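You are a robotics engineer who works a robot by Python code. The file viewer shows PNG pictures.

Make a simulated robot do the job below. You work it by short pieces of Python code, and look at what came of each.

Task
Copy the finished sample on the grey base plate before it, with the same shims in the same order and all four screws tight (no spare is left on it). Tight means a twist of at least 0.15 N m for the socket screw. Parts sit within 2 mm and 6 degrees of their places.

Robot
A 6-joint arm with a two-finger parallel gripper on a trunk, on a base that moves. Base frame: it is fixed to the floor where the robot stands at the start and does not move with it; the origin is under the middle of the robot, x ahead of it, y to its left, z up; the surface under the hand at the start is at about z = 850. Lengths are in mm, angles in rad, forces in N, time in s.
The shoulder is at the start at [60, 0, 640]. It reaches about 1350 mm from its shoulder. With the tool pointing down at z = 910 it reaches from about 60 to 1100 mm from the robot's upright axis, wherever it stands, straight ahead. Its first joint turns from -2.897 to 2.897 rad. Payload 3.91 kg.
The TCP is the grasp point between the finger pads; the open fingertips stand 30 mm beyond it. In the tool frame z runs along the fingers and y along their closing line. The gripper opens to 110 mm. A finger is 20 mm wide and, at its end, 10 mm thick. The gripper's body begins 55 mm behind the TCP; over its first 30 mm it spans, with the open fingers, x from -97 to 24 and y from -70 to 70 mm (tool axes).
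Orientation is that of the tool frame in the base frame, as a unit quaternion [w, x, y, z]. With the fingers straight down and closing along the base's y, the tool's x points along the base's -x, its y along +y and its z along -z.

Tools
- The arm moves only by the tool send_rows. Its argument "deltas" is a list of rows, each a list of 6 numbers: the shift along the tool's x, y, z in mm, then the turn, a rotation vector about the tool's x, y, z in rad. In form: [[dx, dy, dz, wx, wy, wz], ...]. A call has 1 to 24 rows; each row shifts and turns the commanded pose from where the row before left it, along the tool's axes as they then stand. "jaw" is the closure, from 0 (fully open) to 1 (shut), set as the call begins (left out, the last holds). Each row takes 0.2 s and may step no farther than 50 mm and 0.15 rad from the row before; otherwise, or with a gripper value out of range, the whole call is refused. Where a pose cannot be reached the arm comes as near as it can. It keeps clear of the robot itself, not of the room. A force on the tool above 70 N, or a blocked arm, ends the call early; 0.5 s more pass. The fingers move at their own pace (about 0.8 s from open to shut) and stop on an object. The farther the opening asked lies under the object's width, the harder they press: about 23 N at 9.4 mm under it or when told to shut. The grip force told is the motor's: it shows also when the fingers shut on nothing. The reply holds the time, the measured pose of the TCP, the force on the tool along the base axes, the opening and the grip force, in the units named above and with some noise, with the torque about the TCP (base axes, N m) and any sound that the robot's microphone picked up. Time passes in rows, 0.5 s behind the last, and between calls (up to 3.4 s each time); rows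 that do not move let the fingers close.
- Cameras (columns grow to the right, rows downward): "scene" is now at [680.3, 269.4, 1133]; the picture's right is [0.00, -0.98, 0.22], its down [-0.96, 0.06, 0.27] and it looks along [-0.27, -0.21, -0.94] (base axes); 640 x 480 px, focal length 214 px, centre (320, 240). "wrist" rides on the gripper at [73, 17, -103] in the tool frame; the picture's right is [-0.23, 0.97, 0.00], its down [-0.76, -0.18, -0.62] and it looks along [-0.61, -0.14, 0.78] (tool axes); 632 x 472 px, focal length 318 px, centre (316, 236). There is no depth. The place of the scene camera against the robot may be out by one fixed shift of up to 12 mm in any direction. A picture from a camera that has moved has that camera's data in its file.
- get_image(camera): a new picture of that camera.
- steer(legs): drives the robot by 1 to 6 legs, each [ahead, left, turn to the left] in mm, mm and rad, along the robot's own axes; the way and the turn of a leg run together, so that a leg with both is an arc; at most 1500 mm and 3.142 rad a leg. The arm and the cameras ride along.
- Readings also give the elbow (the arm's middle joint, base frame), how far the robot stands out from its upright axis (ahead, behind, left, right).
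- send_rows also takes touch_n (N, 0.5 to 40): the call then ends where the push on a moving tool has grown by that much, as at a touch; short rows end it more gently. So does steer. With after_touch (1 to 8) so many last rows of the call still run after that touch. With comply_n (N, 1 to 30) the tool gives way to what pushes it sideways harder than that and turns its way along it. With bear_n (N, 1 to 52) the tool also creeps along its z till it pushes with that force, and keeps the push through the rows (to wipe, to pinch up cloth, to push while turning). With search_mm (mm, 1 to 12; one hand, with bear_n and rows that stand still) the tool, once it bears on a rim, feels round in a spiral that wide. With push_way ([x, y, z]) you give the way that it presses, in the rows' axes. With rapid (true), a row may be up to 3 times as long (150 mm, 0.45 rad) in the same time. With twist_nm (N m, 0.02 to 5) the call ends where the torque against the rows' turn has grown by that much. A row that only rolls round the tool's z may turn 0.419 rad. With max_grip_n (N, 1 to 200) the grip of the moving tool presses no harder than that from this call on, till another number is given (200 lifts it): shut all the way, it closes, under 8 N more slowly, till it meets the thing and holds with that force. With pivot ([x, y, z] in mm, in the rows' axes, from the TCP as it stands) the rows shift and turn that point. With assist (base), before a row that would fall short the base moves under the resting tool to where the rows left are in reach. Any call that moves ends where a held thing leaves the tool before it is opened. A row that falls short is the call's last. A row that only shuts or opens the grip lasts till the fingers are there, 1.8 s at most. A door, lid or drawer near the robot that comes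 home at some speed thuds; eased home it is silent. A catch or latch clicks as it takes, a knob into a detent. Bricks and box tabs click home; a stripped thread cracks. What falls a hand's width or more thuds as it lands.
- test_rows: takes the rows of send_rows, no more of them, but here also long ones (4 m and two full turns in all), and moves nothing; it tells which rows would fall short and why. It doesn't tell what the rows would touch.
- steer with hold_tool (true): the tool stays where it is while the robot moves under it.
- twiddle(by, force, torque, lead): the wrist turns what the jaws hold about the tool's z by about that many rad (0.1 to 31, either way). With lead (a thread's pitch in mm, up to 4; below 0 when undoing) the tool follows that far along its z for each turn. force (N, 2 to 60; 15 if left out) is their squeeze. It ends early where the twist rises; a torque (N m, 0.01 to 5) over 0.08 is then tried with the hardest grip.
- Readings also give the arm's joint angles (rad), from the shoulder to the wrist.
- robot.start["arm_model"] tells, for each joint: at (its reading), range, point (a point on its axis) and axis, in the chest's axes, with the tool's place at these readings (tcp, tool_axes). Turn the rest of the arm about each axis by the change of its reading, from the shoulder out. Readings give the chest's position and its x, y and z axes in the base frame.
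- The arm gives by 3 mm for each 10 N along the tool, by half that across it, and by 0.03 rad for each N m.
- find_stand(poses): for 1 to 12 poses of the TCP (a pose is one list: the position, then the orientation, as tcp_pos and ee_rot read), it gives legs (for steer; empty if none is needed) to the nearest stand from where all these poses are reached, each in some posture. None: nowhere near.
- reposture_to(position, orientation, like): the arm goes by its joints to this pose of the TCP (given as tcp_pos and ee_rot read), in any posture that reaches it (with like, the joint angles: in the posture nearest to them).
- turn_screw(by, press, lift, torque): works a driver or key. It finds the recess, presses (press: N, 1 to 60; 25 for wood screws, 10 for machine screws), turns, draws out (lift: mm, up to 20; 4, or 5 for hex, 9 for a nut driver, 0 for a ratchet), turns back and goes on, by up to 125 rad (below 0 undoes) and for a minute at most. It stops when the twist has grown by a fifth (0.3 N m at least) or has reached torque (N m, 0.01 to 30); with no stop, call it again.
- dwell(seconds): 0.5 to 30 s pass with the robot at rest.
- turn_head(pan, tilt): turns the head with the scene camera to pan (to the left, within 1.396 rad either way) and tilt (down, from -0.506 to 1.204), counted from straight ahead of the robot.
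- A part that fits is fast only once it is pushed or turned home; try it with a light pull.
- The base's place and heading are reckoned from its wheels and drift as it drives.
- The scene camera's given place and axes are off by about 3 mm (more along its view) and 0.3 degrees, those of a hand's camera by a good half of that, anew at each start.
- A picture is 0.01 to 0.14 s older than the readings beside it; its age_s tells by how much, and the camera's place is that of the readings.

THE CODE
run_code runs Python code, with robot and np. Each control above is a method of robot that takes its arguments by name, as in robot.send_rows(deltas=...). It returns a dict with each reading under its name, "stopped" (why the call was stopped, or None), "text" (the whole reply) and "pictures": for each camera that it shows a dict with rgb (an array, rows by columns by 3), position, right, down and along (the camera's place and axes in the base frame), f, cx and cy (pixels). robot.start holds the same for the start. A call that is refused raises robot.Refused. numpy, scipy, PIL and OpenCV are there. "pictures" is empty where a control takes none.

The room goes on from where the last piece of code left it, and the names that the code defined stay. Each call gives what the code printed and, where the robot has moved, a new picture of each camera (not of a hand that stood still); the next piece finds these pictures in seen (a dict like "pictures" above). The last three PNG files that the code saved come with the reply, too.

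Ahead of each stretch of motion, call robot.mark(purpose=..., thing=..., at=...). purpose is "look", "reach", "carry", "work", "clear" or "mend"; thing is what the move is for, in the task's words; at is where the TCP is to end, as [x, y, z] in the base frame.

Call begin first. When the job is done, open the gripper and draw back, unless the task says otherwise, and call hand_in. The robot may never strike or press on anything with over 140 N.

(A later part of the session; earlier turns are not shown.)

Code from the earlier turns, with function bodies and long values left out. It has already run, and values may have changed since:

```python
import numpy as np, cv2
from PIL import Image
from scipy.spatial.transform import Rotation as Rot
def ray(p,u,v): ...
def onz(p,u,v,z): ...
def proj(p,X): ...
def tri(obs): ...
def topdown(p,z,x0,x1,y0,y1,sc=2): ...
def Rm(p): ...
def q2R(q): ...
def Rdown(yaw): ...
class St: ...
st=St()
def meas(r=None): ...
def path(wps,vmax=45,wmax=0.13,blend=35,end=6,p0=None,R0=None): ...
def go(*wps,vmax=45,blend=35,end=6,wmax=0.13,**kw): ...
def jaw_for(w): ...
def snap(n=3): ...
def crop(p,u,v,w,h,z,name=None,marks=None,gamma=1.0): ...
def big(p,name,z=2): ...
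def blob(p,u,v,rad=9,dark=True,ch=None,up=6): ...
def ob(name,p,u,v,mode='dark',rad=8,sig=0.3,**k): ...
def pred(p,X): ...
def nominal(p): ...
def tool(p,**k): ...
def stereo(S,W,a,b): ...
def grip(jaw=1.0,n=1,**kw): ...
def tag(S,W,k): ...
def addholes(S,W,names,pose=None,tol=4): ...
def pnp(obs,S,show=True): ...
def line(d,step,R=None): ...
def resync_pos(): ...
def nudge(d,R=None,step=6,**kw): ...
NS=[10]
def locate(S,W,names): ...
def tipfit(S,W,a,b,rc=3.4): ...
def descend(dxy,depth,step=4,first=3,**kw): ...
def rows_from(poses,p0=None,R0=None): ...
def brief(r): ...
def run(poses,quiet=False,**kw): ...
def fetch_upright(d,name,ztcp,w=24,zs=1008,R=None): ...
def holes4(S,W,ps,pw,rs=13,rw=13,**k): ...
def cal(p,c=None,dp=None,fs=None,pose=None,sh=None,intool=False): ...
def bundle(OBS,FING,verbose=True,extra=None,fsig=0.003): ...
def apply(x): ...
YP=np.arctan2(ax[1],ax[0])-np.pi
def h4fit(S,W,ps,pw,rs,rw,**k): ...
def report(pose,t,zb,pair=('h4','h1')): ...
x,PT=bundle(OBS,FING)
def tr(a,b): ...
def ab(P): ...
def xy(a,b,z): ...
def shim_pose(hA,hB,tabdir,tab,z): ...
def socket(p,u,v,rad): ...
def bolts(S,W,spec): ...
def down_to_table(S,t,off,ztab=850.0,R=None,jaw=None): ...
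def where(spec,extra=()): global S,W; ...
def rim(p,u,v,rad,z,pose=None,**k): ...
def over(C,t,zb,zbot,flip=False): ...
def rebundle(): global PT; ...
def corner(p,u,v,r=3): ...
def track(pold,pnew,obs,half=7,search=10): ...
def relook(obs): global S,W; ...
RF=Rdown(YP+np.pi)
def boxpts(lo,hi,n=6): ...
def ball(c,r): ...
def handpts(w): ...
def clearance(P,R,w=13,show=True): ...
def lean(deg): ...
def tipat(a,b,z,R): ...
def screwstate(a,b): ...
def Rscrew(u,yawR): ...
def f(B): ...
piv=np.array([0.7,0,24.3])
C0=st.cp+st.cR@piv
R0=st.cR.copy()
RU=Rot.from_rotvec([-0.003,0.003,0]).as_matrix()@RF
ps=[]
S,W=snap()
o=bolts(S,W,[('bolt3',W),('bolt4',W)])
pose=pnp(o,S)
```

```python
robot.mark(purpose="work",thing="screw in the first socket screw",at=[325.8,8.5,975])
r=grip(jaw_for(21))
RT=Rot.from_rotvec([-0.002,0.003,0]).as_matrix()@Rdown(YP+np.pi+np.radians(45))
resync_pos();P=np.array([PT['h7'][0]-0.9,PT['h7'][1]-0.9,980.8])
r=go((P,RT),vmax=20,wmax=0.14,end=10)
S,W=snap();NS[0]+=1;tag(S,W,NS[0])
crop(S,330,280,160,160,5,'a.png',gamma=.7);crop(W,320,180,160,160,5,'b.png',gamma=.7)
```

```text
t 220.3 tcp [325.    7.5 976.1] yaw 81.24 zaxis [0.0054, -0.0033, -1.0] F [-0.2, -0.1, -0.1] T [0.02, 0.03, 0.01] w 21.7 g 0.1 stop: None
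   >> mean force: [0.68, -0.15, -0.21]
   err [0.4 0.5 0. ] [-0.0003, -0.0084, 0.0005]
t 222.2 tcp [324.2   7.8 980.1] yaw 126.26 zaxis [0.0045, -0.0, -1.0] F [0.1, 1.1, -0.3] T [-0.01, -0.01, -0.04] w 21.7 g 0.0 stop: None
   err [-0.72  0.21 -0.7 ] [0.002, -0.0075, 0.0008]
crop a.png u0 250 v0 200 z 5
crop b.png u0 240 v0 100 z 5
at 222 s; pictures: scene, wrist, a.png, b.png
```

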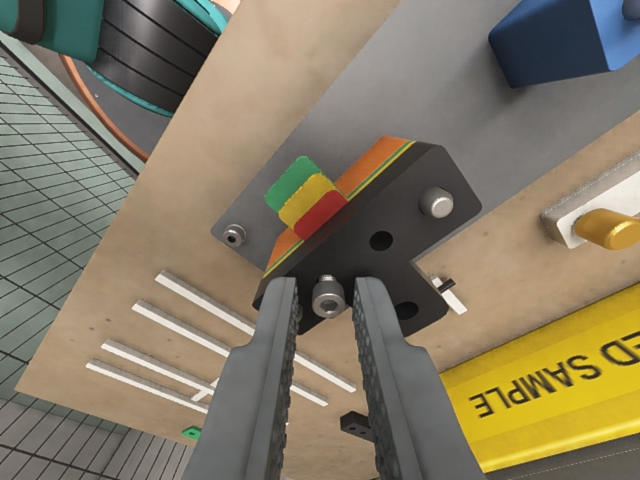

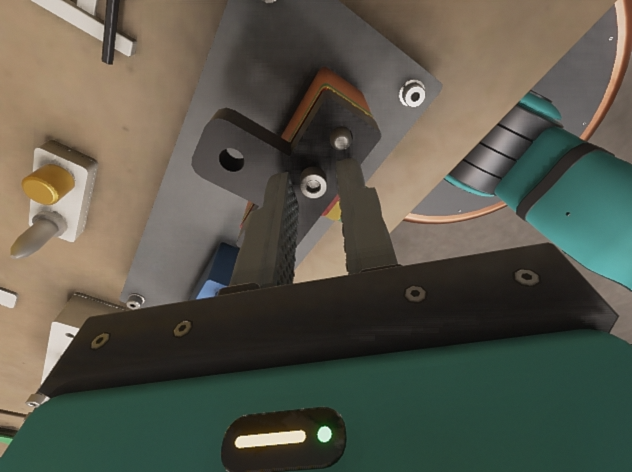

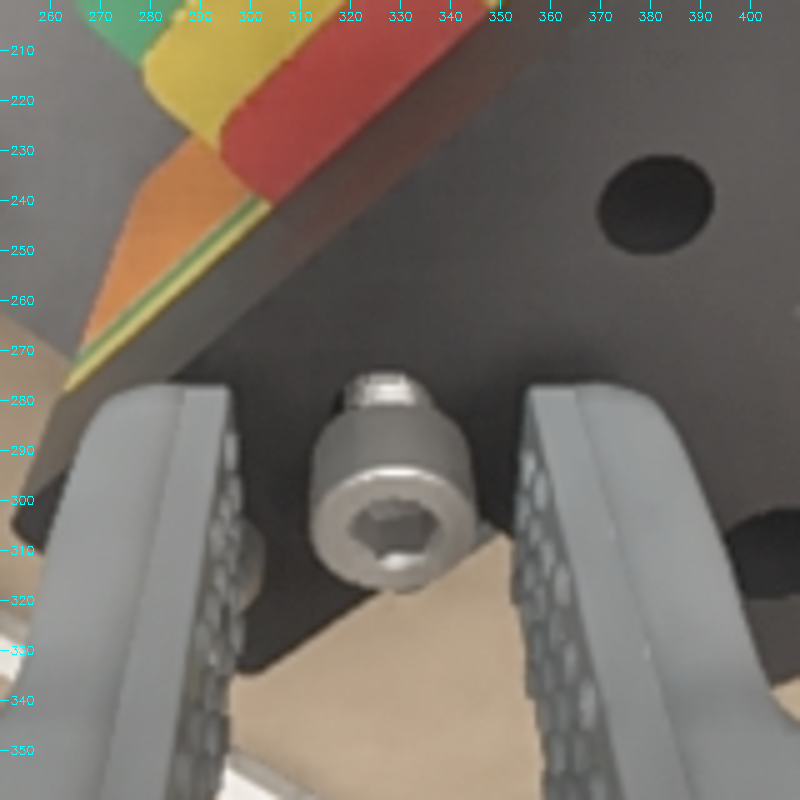

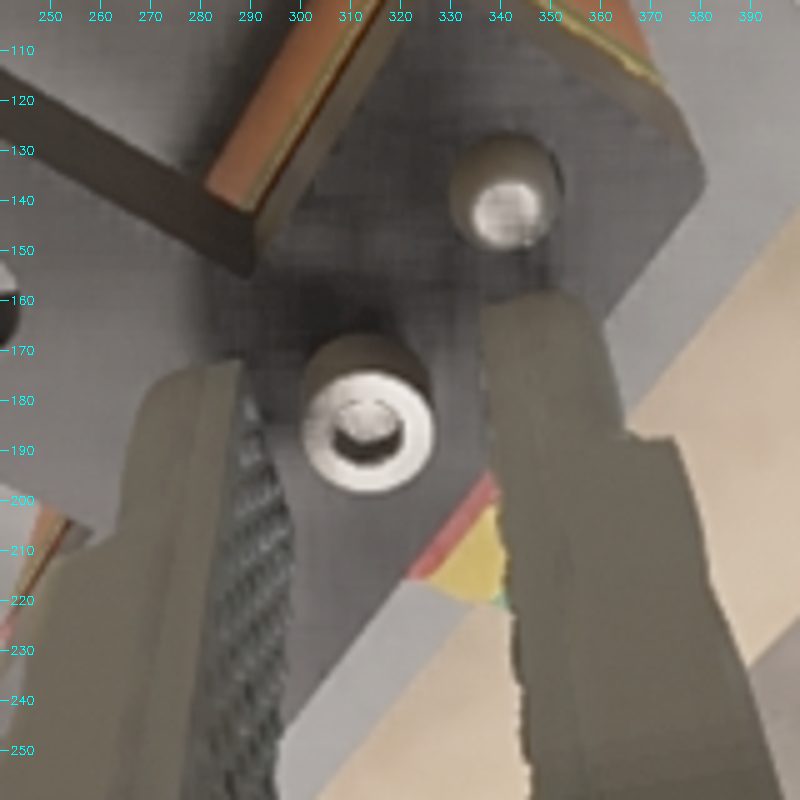

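```python
X,e_=stereo(S,W,(329,305.3),(313.7,186.3));print(X,e_)
o=bolts(S,W,[('bolt4',S),('bolt4',W)]);pose=pnp(o,S);print('head top',pose[0]+pose[1]@X)
dv=S['R']@[X[0],X[1],0]
r=nudge([dv[0],dv[1],0])
def tw(**k):
    r=robot.twiddle(**k);st.last=r;brief(r);print('   joints',r['joint angles']);return r
r=tw(by=2.2,lead=1.25)
S,W=snap();NS[0]+=1;tag(S,W,NS[0])
crop(S,330,280,160,160,5,'a.png',gamma=.7);crop(W,320,180,160,160,5,'b.png',gamma=.7)
```

```text
[ 1.41 -1.13 26.63] [[-0.3, -0.0], [-0.2, 0.0]]
[('bolt4', 's', 231.7, 239.4), ('bolt4', 'w', 415.4, 96.8)]
pnp 2 d [-0.49  1.07 -0.18] [ 0.19  0.07 -0.12] rms 0.07300605678743871 []
head top [325.57   8.41 953.3 ]
t 222.7 tcp [324.6   7.5 979.9] yaw 126.15 zaxis [0.0045, -0.0, -1.0] F [-0.7, 0.0, 0.0] T [-0.03, 0.01, -0.04] w 21.7 g 0.0 stop: None
   err [-2.07  0.38 -0.9 ] [0.002, -0.0075, -0.001]
t 229.8 tcp [326.1   7.6 980. ] yaw -0.12 zaxis [-0.004, 0.004, -1.0] F [0.0, -0.6, 0.4] T [0.0, -0.03, -0.01] w 20.7 g 0.0 stop: None
   >> mean force: [0.64, 0.28, -0.34]
   >> fingers rolled: 2.199
   >> strokes: 2
   joints [-0.026, -0.576, 0.0, 2.189, 0.003, 1.531, 0.03]
crop a.png u0 250 v0 200 z 5
crop b.png u0 240 v0 100 z 5
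at 230 s; pictures: scene, wrist, a.png, b.png
```

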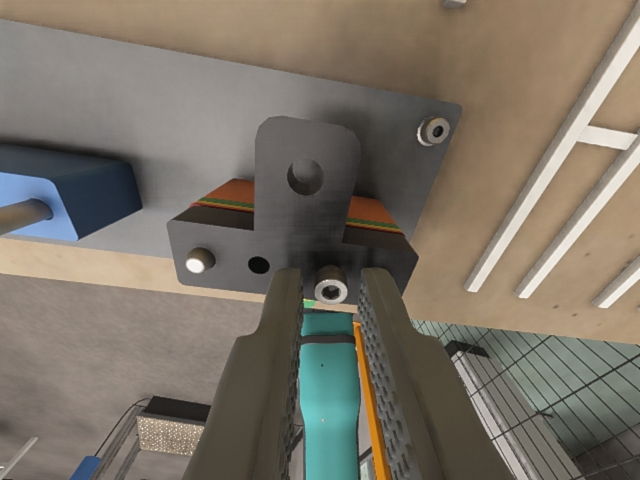

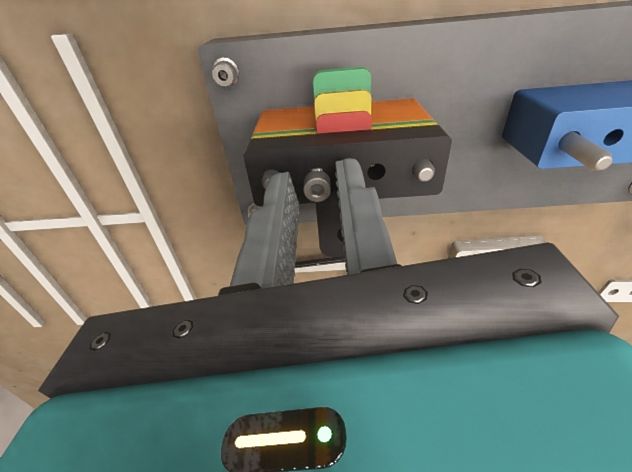

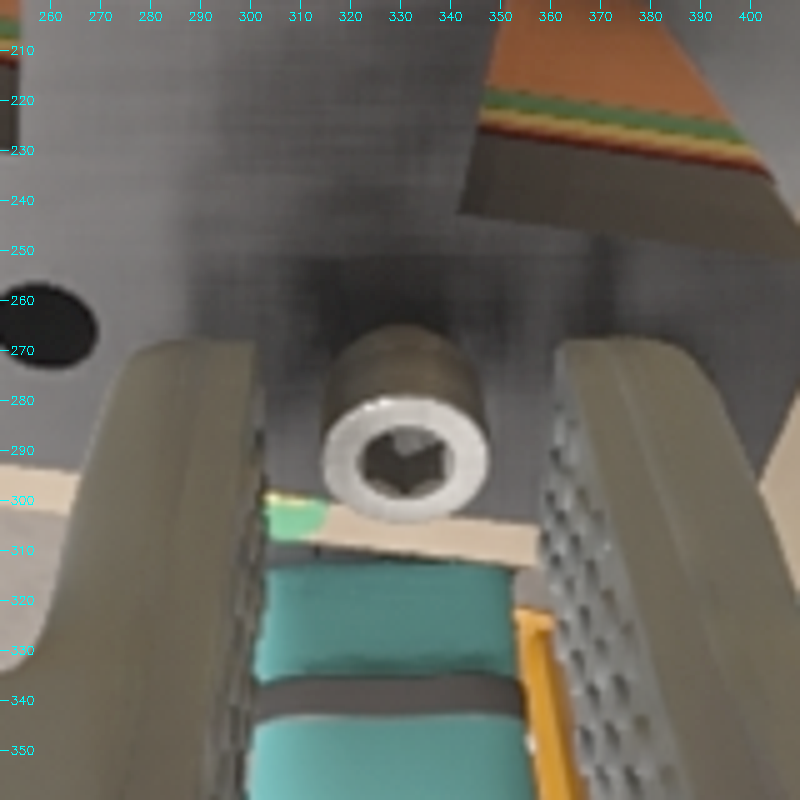

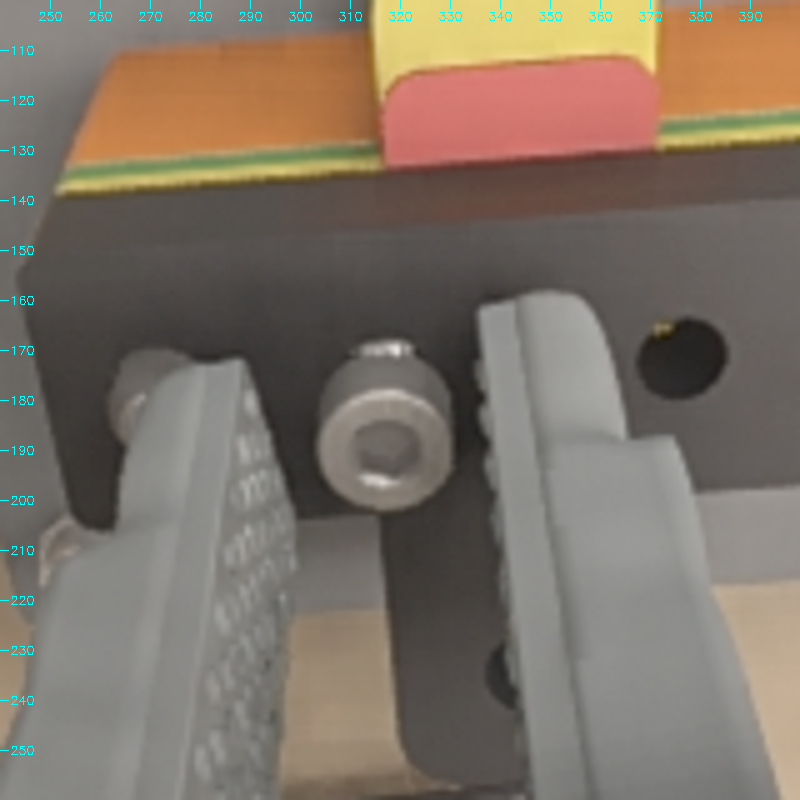

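```python
X,e_=stereo(S,W,(331.1,292),(317.2,189.5));print('head',X,e_)
A=blob(S,194.5,265.5,12,False,ch=[0,0,1]);B=blob(W,424,174,10,False);print(A,B)
D,e_=stereo(S,W,A[:2],B[:2]);print('dowel top',D,e_)
print('bracket hole',stereo(S,W,blob(S,259,265,15)[:2],blob(W,376.3,171.5,13)[:2]))
print(st.last['text'])
crop(S,200,262,50,50,10,'a.png');crop(W,424,172,50,50,10,'b.png')
```

```text
head [-0.84  0.13 26.95] [[-0.1, -0.0], [-0.1, 0.0]]
(np.float64(194.87231823599524), np.float64(265.8283174413985), array([18.15, 13.09])) (np.float64(426.30662615740744), np.float64(174.22300347222222), array([16.07, 12.69]))
dowel top [-8.31 52.79 33.44] [[-0.2, -0.0], [-0.1, -0.0]]
bracket hole (array([-4.64, 29.86, 38.92]), [[-0.1, -0.0], [-0.1, -0.0]])
time_s: 229.8
tcp_pos: [326.1, 7.6, 980.0]
ee_rot: [-0.002, 0.001, 1.0, 0.002]
ft_force: [0.0, -0.6, 0.4]
mean force: [0.64, 0.28, -0.34]
wrist_torque: [0.0, -0.03, -0.01]
width: 20.7
grasp_force: 0.0
joint angles: [-0.026, -0.576, 0.0, 2.189, 0.003, 1.531, 0.03]
elbow: [-225.4, -7.4, 1162.2]
robot x, y, heading: [-0.8, -0.3, -0.005]
stands out: [436.0, 305.0, 305.0, 305.0]
chest position: [60.8, 0.1, 641.0]
chest axes: [[1.0, 0.0, -0.0003], [0.0, 1.0, 0.0], [0.0003, 0.0, 1.0]]
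head pan, tilt: [0.0, 0.499]
fingers rolled: 2.199
strokes: 2
crop a.png u0 175 v0 237 z 10
crop b.png u0 399 v0 147 z 10
at 230 s; pictures: a.png, b.png
```

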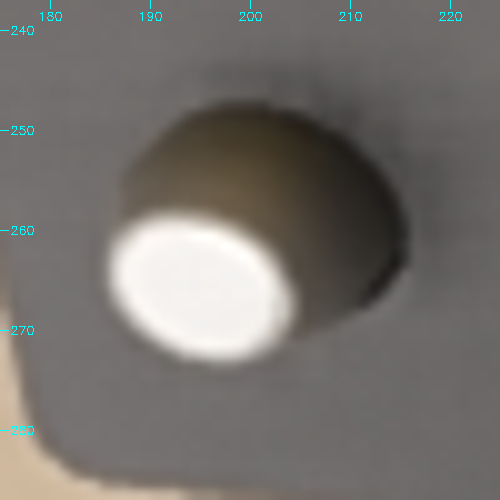

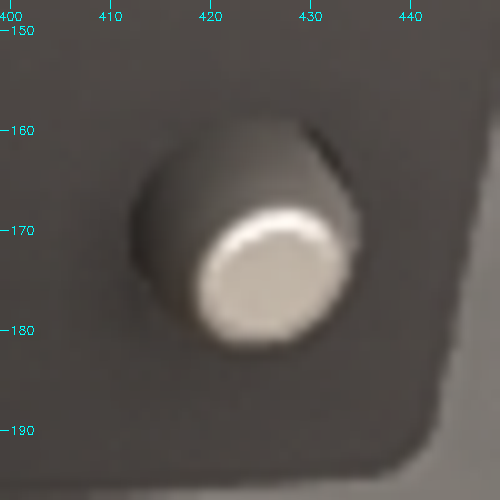

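```python
def resync_roll():
    p,R=meas();M=st.cR.T@R;a=np.arctan2(M[1,0]-M[0,1],M[0,0]+M[1,1])
    st.cR=st.cR@Rot.from_euler('z',a).as_matrix();st.cp=p.copy()
def tw(**k):
    r=robot.twiddle(**k);st.last=r;brief(r);print('   joints',r['joint angles']);resync_roll();return r
resync_roll()
dv=S['R']@[X[0],X[1],0]
r=nudge([dv[0]*.6,dv[1]*.6,-1.6])
r=tw(by=14,force=15)
S,W=snap();NS[0]+=1;tag(S,W,NS[0])
crop(S,330,280,160,160,5,'a.png',gamma=.7);crop(W,320,180,160,160,5,'b.png',gamma=.7)
```

```text
t 230.4 tcp [325.5   8.  978.6] yaw -0.12 zaxis [-0.004, 0.004, -1.0] F [0.2, -0.9, 0.4] T [0.0, 0.02, 0.02] w 20.7 g 0.1 stop: None
   err [-1.11  0.32  0.2 ] [0.006, 0.001, -0.0]
t 280.4 tcp [325.6   7.7 978.3] yaw -82.13 zaxis [0.0145, -0.0047, -0.9999] F [-0.9, 0.9, -0.2] T [-0.03, 0.02, 0.02] w 40.0 g 0.1 stop: None
   >> mean force: [0.48, 0.23, -0.22]
   >> fingers rolled: 13.998
   >> strokes: 6
   joints [-0.033, -0.581, 0.0, 2.194, -0.003, 1.515, 1.468]
crop a.png u0 250 v0 200 z 5
crop b.png u0 240 v0 100 z 5
at 280 s; pictures: scene, wrist, a.png, b.png
```

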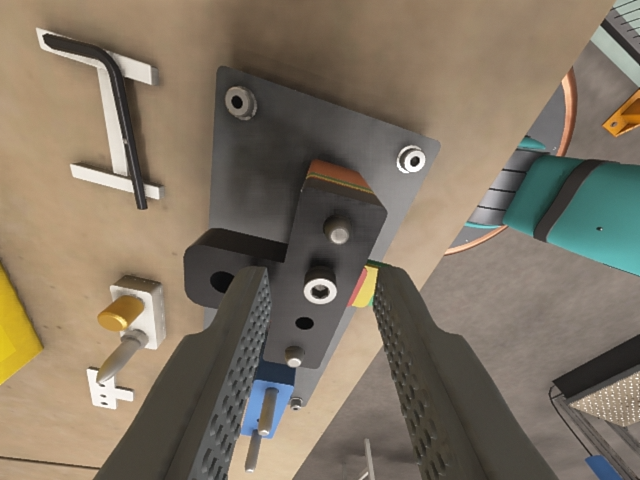

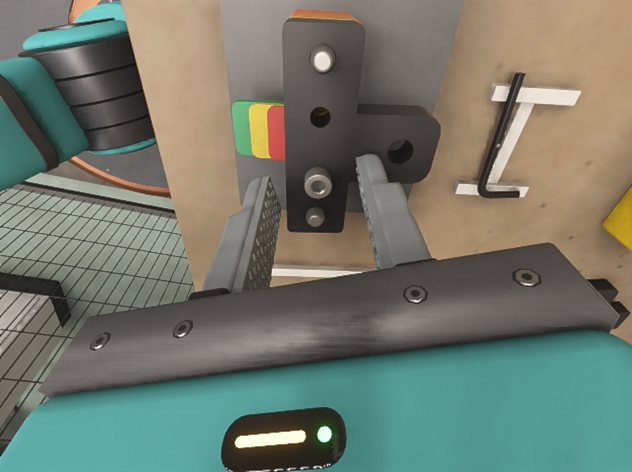

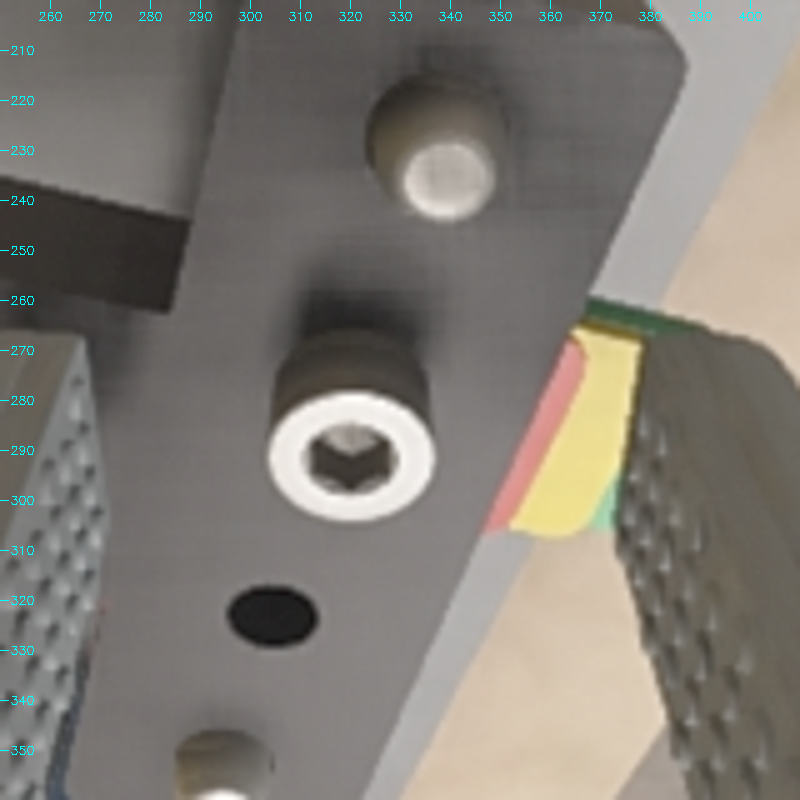

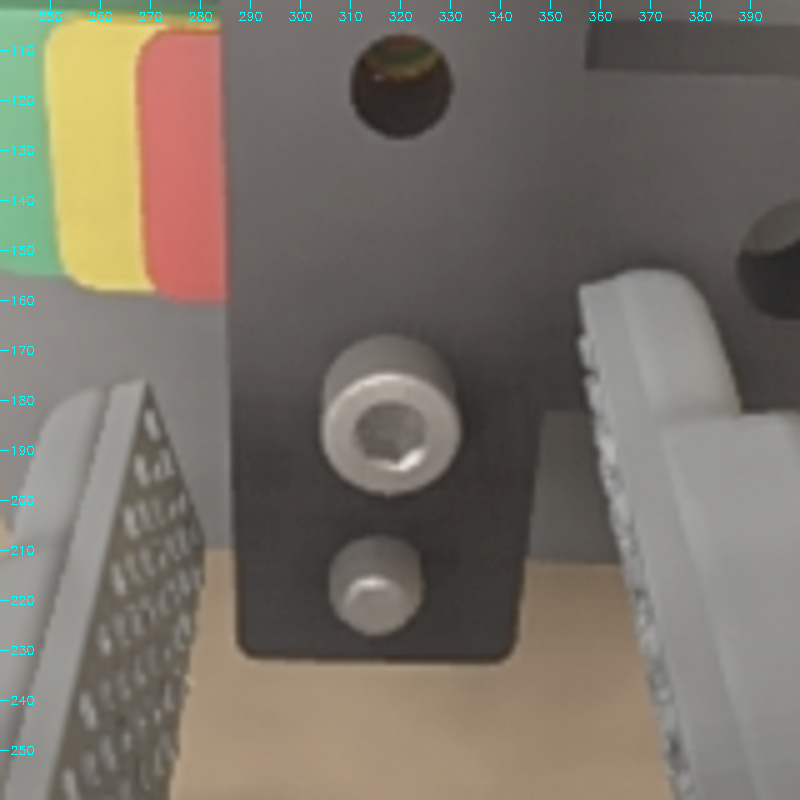

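```python
X,e_=stereo(S,W,(320.4,291.4),(318.1,186.8));print('head',X,e_)
print('dowel',stereo(S,W,(339.6,236),(314.6,219.7)))
print('bracket hole',stereo(S,W,blob(S,304.5,323,13)[:2],blob(W,320.2,117.2,14)[:2]))
print(S['R'][:,2],st.cR[:,2])
```

```text
head [ 0.11  0.81 27.64] [[-0.0, -0.0], [-0.0, 0.0]]
dowel (array([-21.39,  -5.96,  32.01]), [[-0.0, -0.0], [-0.0, 0.0]])
bracket hole (array([28.75,  8.43, 36.97]), [[0.0, 0.0], [0.0, -0.0]])
[ 0.01 -0.   -1.  ] [-0. -0. -1.]
at 280 s; pictures: none, as the robot has not moved
```

```python
st.cp,st.cR=meas()
RP=Rdown(YP)
robot.mark(purpose="reach",thing="second socket screw",at=[486,358,961])
e=fetch_upright(PT['s3'],"second socket screw",961,w=27,zs=1010,R=RP)
S,W=snap();NS[0]+=1;tag(S,W,NS[0])
A=crop(S,320,290,100,120,6,gamma=0.8);B=crop(W,320,180,100,120,6,gamma=0.8);Image.fromarray(np.hstack([A,B])).save('a.png')
```

```text
t 284.4 tcp [486.  357.6 959.3] yaw -98.76 zaxis [-0.0002, -0.0028, -1.0] F [-0.2, 0.3, 0.0] T [-0.02, 0.0, 0.03] w 26.9 g 0.1 stop: None
   err [-0.1  -0.09 -1.7 ] [-0.0028, 0.0002, 0.0005]
off [0.1  0.09]
crop None u0 270 v0 230 z 6
crop None u0 270 v0 120 z 6
at 284 s; pictures: scene, wrist, a.png
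```

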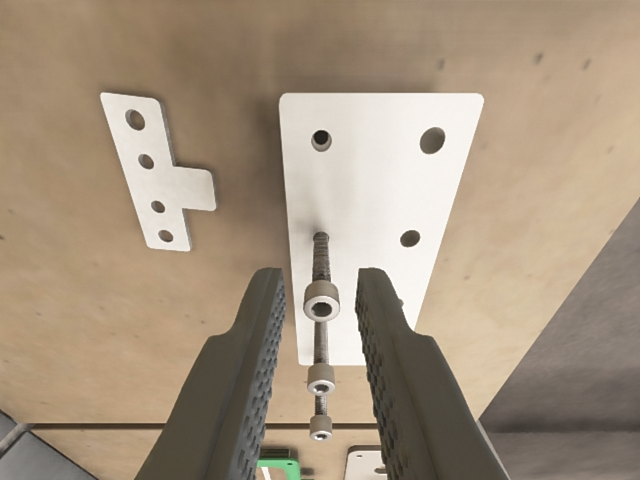

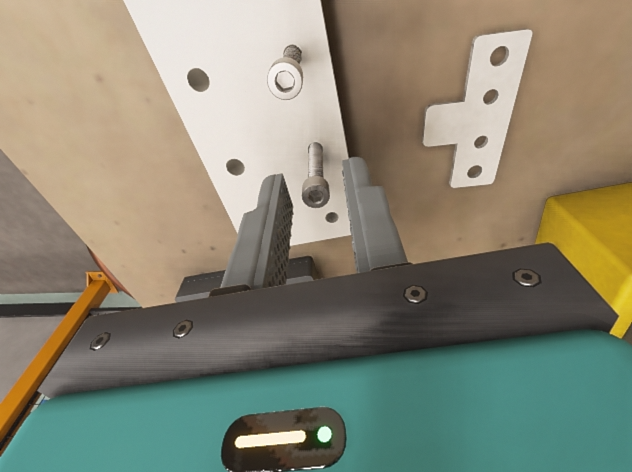

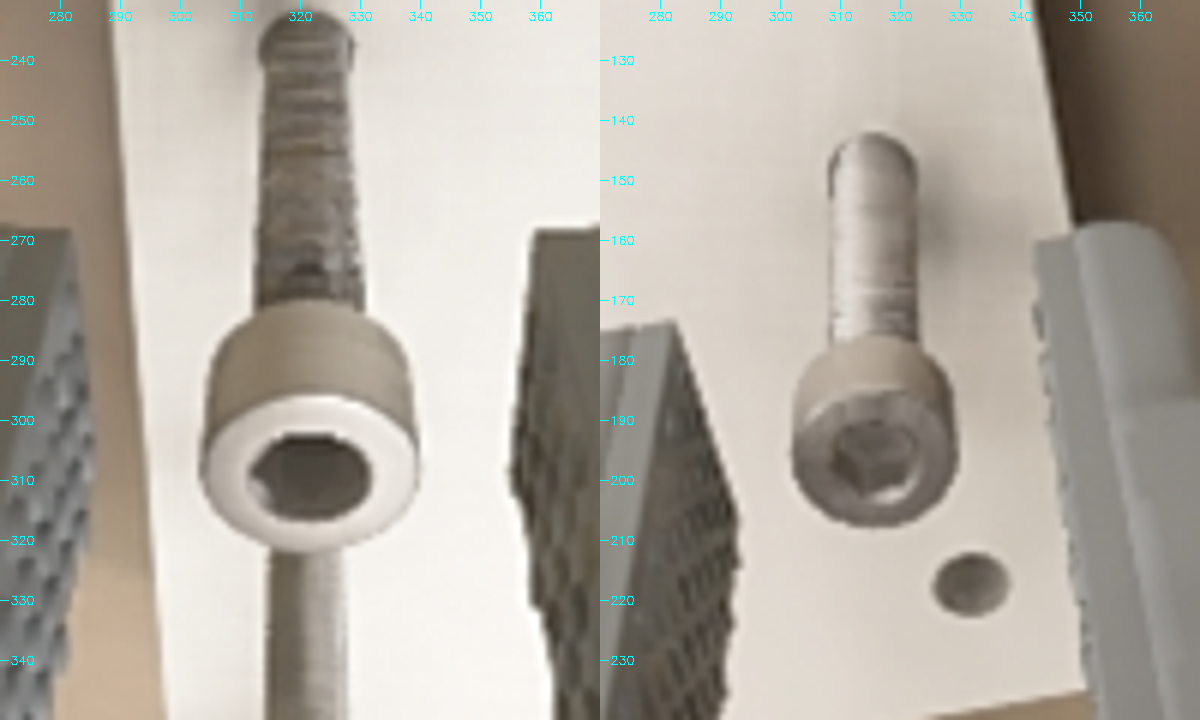

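```python
X,e_=stereo(S,W,(321.7,309.5),(315.8,196.5));print(X,e_)
r=nudge(S['R']@[X[0],X[1],X[2]-21.2]);r=grip(1.0)
def carry_screw(hn,name,R):
    global S,W
    h=PT[hn]
    robot.mark(purpose="carry",thing=name,at=[float(h[0]),float(h[1]),975])
    r=run(line([0,0,45],5),touch_n=8)
    if r['stopped']: return
    resync_pos()
    r=go(([st.cp[0],st.cp[1],1075],R),([h[0],h[1],1075],R),([h[0],h[1],1060],R),vmax=45,blend=20)
    S,W=snap();NS[0]+=1;tag(S,W,NS[0])
    A=crop(S,322,215,70,70,10,gamma=0.6);B=crop(W,318,128,70,70,10,gamma=0.6);Image.fromarray(np.hstack([A,B])).save('a.png')
carry_screw('h6',"second socket screw into the orange stack",RP)
```

```text
[ 0.18 -0.32 19.14] [[-0.0, -0.0], [-0.0, 0.0]]
t 285.0 tcp [486.3 358.  961.9] yaw -98.76 zaxis [-0.0002, -0.0028, -1.0] F [0.4, 0.6, -0.1] T [0.04, -0.03, 0.0] w 26.9 g 0.1 stop: None
   err [ 0.48  0.08 -1.16] [-0.0028, 0.0002, 0.0005]
t 285.5 tcp [486.2 358.  962.3] yaw -98.76 zaxis [0.0011, -0.0043, -1.0] F [-0.3, -0.3, 0.0] T [0.0, -0.01, -0.01] w 12.2 g 23.0 stop: None
   >> mean force: [0.07, -0.07, 0.31]
   err [ 0.38  0.08 -0.76] [-0.0043, -0.0011, 0.0005]
t 287.9 tcp [ 485.1  357.2 1008.2] yaw -98.76 zaxis [-0.0017, -0.0041, -1.0] F [0.4, 0.0, -0.1] T [-0.01, 0.01, 0.0] w 12.2 g 22.9 stop: None
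   err [-0.72 -0.72  0.14] [-0.0041, 0.0017, 0.0005]
t 291.5 tcp [ 330.4   39.  1058.6] yaw -98.76 zaxis [-0.0002, -0.0028, -1.0] F [0.3, -0.2, -1.1] T [0.0, 0.0, -0.03] w 12.2 g 22.7 stop: None
   err [-0.05  0.89 -1.4 ] [-0.0028, 0.0002, 0.0005]
crop None u0 287 v0 180 z 10
crop None u0 283 v0 93 z 10
at 292 s; pictures: scene, wrist, a.png
```

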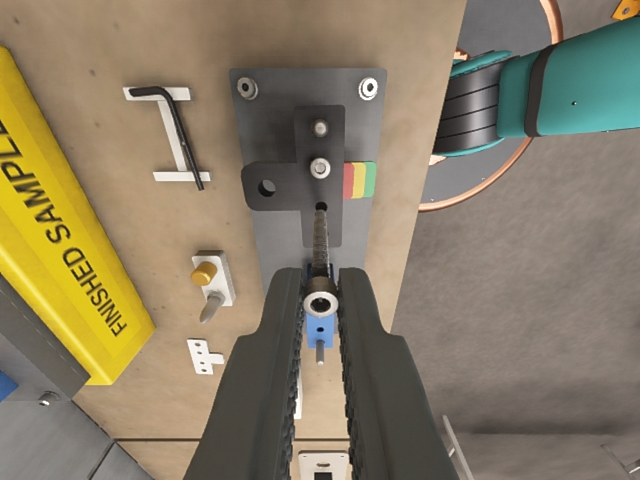

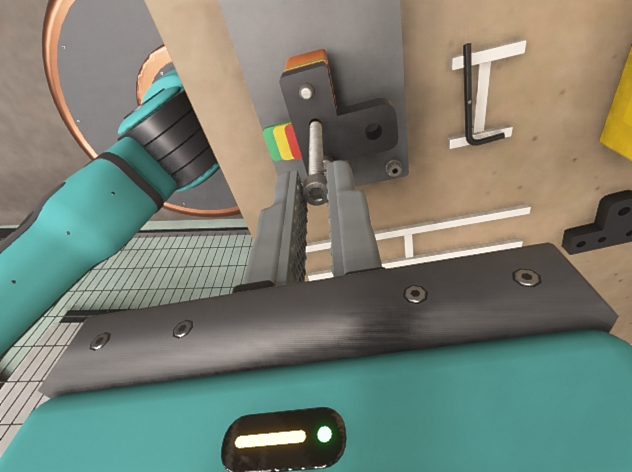

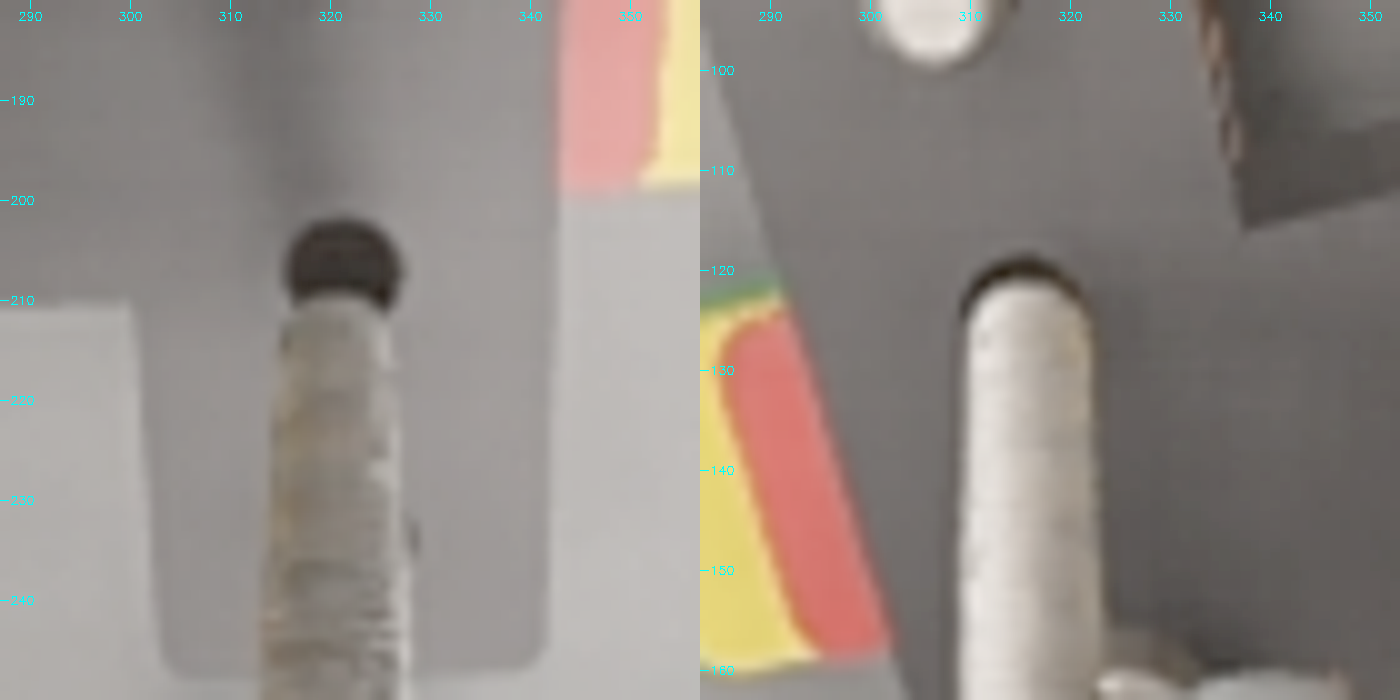

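```python
tip=tipfit(S,W,(320.8,209.3),(316,120.8),rc=3.0)
X,e_=stereo(S,W,(321.3,207.1),(315.5,124.6));print(X,e_)
dv=S['R']@(X-tip);print(dv)
r=descend(dv,-dv[2]+10,step=3,first=3,touch_n=4)
if not r['stopped']:
    r=run(line([0,0,-52],3),touch_n=15)
S,W=snap();NS[0]+=1;tag(S,W,NS[0])
```

```text
tip [  0.57  -0.04 110.69] [-0.28 -0.03 -0.26  0.03]
[ -1.44  -0.65 117.95] [[0.0, 0.0], [0.0, -0.0]]
[-0.9  -1.91 -7.25]
t 293.1 tcp [ 331.3   36.9 1042. ] yaw -98.76 zaxis [-0.0002, -0.0028, -1.0] F [-1.5, -0.7, -0.1] T [-0.02, 0.09, 0.0] w 12.2 g 22.8 stop: None
   err [ 1.75  0.7  -0.75] [-0.0028, 0.0002, 0.0005]
t 297.2 tcp [330.9  36.7 986.8] yaw -98.76 zaxis [-0.0002, -0.0028, -1.0] F [-0.5, -0.1, 0.0] T [0.03, -0.01, 0.02] w 12.2 g 22.9 stop: None
   err [ 1.35  0.5  -3.95] [-0.0028, 0.0002, 0.0005]
at 297 s; pictures: scene, wrist
```

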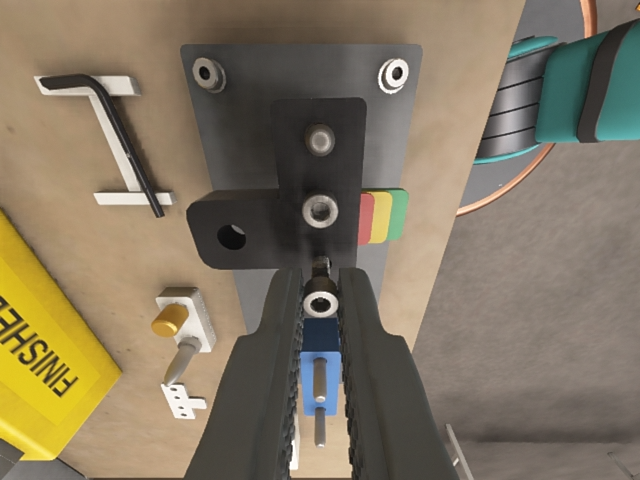

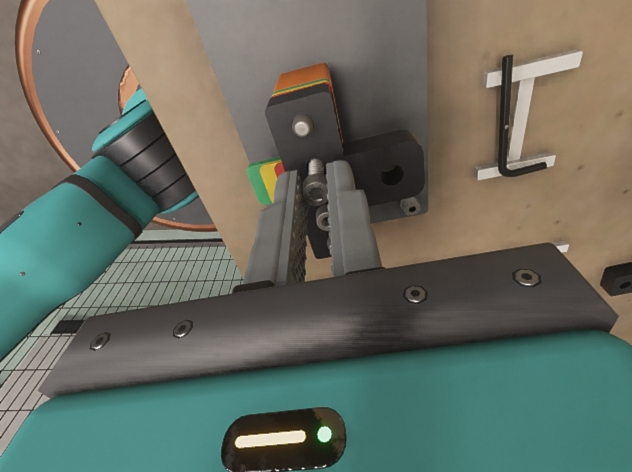

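```python
r=run(line([0,0,-15],1.5),touch_n=5)
S,W=snap();NS[0]+=1;tag(S,W,NS[0])
o=bolts(S,W,[('bolt3',S),('bolt4',S),('bolt3',W)]);pose=pnp(o,S);print(pose[0])
A=crop(S,320,290,100,120,6,gamma=0.7);B=crop(W,320,180,100,120,6,gamma=0.7);Image.fromarray(np.hstack([A,B])).save('a.png')
```

```text
t 300.0 tcp [330.2  36.6 975.2] yaw -98.67 zaxis [-0.003, -0.0026, -1.0] F [-1.7, 0.5, -1.5] T [-0.02, 0.02, 0.0] w 11.8 g 23.4 stop: stopped in row 10: the force on the tool changed by as much as was asked; the commanded pose now lies on the row's line, as far along as the tool got
   err [0. 0. 0.] [-0.0026, 0.003, 0.002]
[('bolt3', 's', 190.1, 67.0), ('bolt4', 's', 405.9, 67.4), ('bolt3', 'w', 416.8, 219.3)]
pnp 3 d [-0.15  0.18  0.11] [ 0.13  0.78 -0.28] rms 0.09408811801531379 []
[330.05  36.78 975.31]
crop None u0 270 v0 230 z 6
crop None u0 270 v0 120 z 6
at 300 s; pictures: scene, wrist, a.png
```

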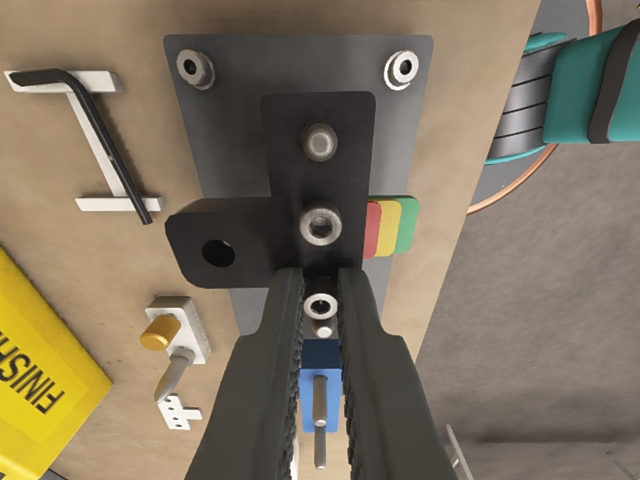

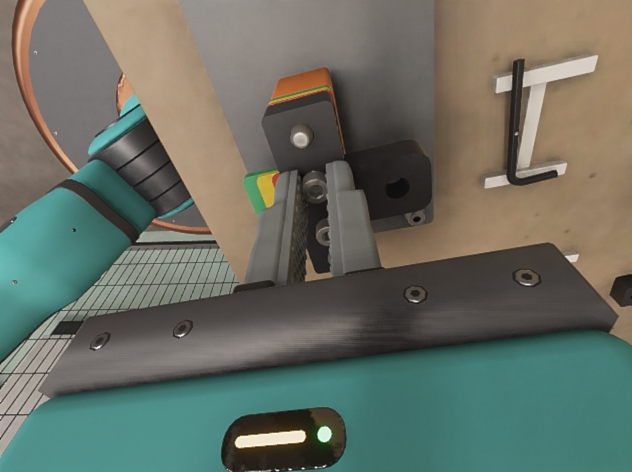

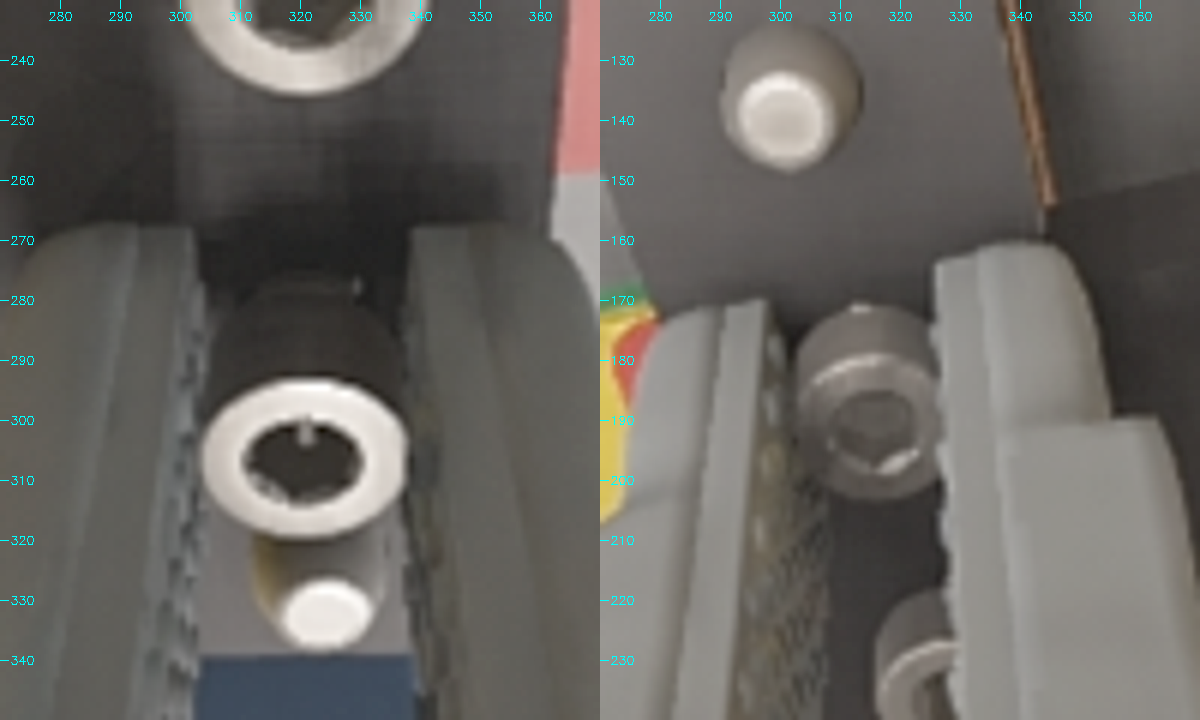

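```python
X,e_=stereo(S,W,(320.7,307),(315.3,191.3));print(X,e_)
robot.mark(purpose="work",thing="screw in the second socket screw",at=[330.4,38.1,973])
def rollposes(P,R0,a0,a1,step=0.40,P0=None):
    n=max(1,int(np.ceil(abs(a1-a0)/step)));P0=P if P0 is None else P0
    return [(P0+(P-P0)*(k+1)/n,R0@Rot.from_euler('z',a0+(a1-a0)*(k+1)/n).as_matrix()) for k in range(n)]
def short(r): print('t %.1f'%r['time_s'],meas(r)[0],'yaw %.1f'%np.degrees(np.arctan2(-meas(r)[1][0,1],meas(r)[1][1,1])),'F',r['ft_force'],'Tz',r['wrist_torque'][2],'w',r['width'],r['stopped'] or '')
AMP=np.radians(40)
sc=St();sc.R0=st.cR.copy();sc.P=st.cp+st.cR@[X[0],X[1],0];sc.a=0.0;sc.turned=0
def turn_fwd(a1=AMP,twist=0.1,closing=True,step=0.35):
    ps=([(st.cp.copy(),st.cR.copy())] if closing else [])+rollposes(st.cp.copy(),sc.R0,sc.a,a1,step)
    P=st.cp.copy();r=robot.send_rows(deltas=rows_from(ps),jaw=1.0,twist_nm=twist);st.last=r;short(r)
    if r['stopped']:
        M=sc.R0.T@meas(r)[1];a1=np.arctan2(M[1,0]-M[0,1],M[0,0]+M[1,1])
    sc.turned+=a1-sc.a;sc.a=a1;st.cR=sc.R0@Rot.from_euler('z',a1).as_matrix();return r
def turn_back(dz=0,a1=-AMP):
    sc.P=sc.P+[0,0,dz]
    ps=[(st.cp.copy(),st.cR.copy())]+rollposes(sc.P,sc.R0,sc.a,a1,0.41,P0=st.cp.copy())
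    r=robot.send_rows(deltas=rows_from(ps),jaw=jaw_for(20));st.last=r;short(r)
    st.cp,st.cR=ps[-1][0].copy(),ps[-1][1].copy();sc.a=a1;return r
r=turn_fwd(closing=False)
for k in range(3):
    if r['stopped']: break
    r=turn_back(-0.2)
    if r['stopped']: break
    r=turn_fwd()
print(sc.turned)
```

```text
[ 1.5  -0.11 21.56] [[0.3, 0.0], [0.3, -0.0]]
t 300.9 [329.8  37.1 974.8] yaw -138.8 F [-6.4, 0.7, -1.1] Tz 0.0 w 11.8 
t 303.5 [330.9  39.2 975.7] yaw -58.7 F [-0.5, -0.3, 0.0] Tz -0.02 w 20.0 
t 305.3 [331.4  38.8 975.5] yaw -139.3 F [2.5, -2.2, 1.7] Tz -0.01 w 12.4 
t 306.9 [330.8  39.  975.4] yaw -58.4 F [0.6, 0.0, -0.7] Tz -0.01 w 20.2 
t 308.7 [330.8  38.5 974.8] yaw -139.3 F [2.8, -2.5, -0.3] Tz 0.02 w 11.7 
t 310.3 [330.1  37.1 975.5] yaw -58.6 F [-0.2, -0.1, -0.7] Tz 0.01 w 19.9 
t 312.1 [331.7  37.7 974.8] yaw -138.9 F [1.8, -2.5, 1.4] Tz -0.01 w 12.0 
4.886921905584122
at 312 s; pictures: scene, wrist
```

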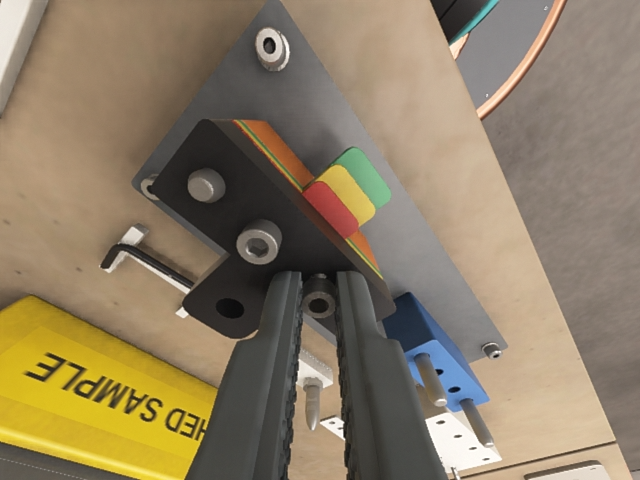

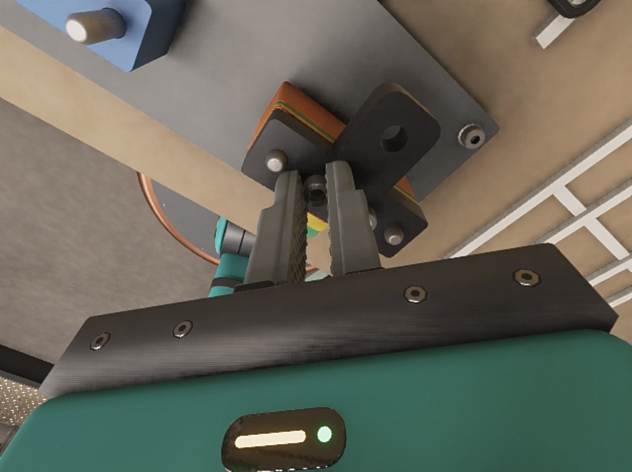

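```python
for k in range(18):
    r=turn_back(-0.13)
    if r['stopped']: break
    r=turn_fwd()
    if r['stopped'] or abs(r['wrist_torque'][2])>0.09: break
print(sc.turned)
S,W=snap();NS[0]+=1;tag(S,W,NS[0])
A=crop(S,320,280,140,140,5,gamma=0.7);B=crop(W,320,180,140,140,5,gamma=0.7);Image.fromarray(np.hstack([A,B])).save('a.png')
```

```text
t 313.7 [331.2  37.4 974.3] yaw -58.7 F [-0.1, -0.6, -0.1] Tz -0.02 w 19.8 
t 315.5 [330.4  37.7 972.7] yaw -138.8 F [-0.6, 0.2, -0.2] Tz 0.01 w 12.4 
t 317.1 [330.9  39.5 974.8] yaw -58.9 F [0.1, 0.8, -0.3] Tz 0.03 w 20.5 
t 318.9 [330.2  38.  974.2] yaw -138.9 F [-0.9, -0.2, 1.6] Tz 0.0 w 11.6 
t 320.5 [329.8  37.7 975.5] yaw -58.7 F [0.0, 0.0, 0.3] Tz -0.03 w 19.7 
t 322.4 [330.8  37.8 974.5] yaw -139.0 F [1.0, -2.6, -0.4] Tz -0.02 w 11.8 
t 324.0 [329.9  39.5 975.6] yaw -58.9 F [0.3, 0.7, 0.0] Tz -0.02 w 20.1 
t 325.8 [331.5  38.6 974.3] yaw -138.9 F [-0.9, 0.3, 0.7] Tz 0.01 w 12.0 
t 327.6 [331.3  39.1 975.8] yaw -58.4 F [0.1, -0.5, 0.8] Tz 0.01 w 20.2 
t 329.4 [331.   37.  973.9] yaw -138.7 F [-1.7, 0.6, 0.0] Tz 0.0 w 11.7 
t 331.2 [330.   38.5 975. ] yaw -58.6 F [0.2, 0.1, -1.0] Tz 0.01 w 20.0 
t 333.0 [331.9  37.9 974.7] yaw -139.0 F [2.6, -2.3, 2.4] Tz 0.02 w 11.8 
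t 334.8 [332.2  37.9 974.2] yaw -58.6 F [0.0, -0.3, -0.3] Tz 0.0 w 19.8 
t 336.6 [331.4  36.8 974.4] yaw -138.7 F [-3.0, -2.4, 1.8] Tz 0.0 w 12.2 
t 338.8 [331.5  39.2 973.7] yaw -58.7 F [0.2, -0.2, -0.3] Tz 0.03 w 20.3 
t 340.6 [330.5  37.6 975. ] yaw -138.8 F [-1.6, -0.5, -0.2] Tz 0.01 w 11.7 
t 342.4 [331.2  37.8 975.3] yaw -58.6 F [0.0, 0.2, 0.0] Tz 0.03 w 19.8 
t 344.2 [330.7  37.3 975.2] yaw -139.0 F [-0.9, -0.7, 0.3] Tz 0.04 w 11.8 
t 346.2 [331.   38.8 974.8] yaw -59.1 F [0.9, -0.8, -0.6] Tz -0.02 w 20.1 
t 348.0 [330.1  37.1 974.1] yaw -138.9 F [-1.2, 0.7, -0.2] Tz 0.03 w 12.1 
t 350.0 [332.1  39.  975.4] yaw -58.8 F [-0.1, -0.1, -0.6] Tz -0.06 w 20.4 
t 351.8 [330.4  36.9 975.5] yaw -139.0 F [2.0, -1.8, -0.4] Tz 0.03 w 11.4 
t 353.6 [330.4  37.6 974.3] yaw -58.6 F [-0.2, -0.8, -0.1] Tz -0.01 w 19.4 
t 355.4 [330.9  37.2 974.1] yaw -138.9 F [-2.9, -2.7, 0.8] Tz -0.02 w 12.0 
t 357.2 [331.8  39.1 975. ] yaw -58.6 F [-0.6, -0.5, 0.1] Tz 0.01 w 20.0 
t 359.0 [330.3  38.3 974. ] yaw -138.7 F [-2.3, -3.0, -0.5] Tz 0.01 w 12.7 
t 361.2 [330.2  38.7 974.3] yaw -58.7 F [-0.3, 0.0, 0.7] Tz -0.01 w 20.5 
t 363.0 [330.4  36.9 975.6] yaw -138.8 F [-1.0, 0.3, -0.2] Tz 0.03 w 10.5 
t 364.8 [330.9  38.7 975.6] yaw -58.7 F [-0.2, 0.0, -0.9] Tz -0.01 w 19.6 
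t 366.6 [330.6  38.2 975.7] yaw -112.0 F [-1.1, 1.6, 0.0] Tz -0.14 w 10.9 stopped in row 5: the torque grew by the amount asked; the commanded pose is now the measured one
25.36360098415874
crop None u0 250 v0 210 z 5
crop None u0 250 v0 110 z 5
at 367 s; pictures: scene, wrist, a.png
```

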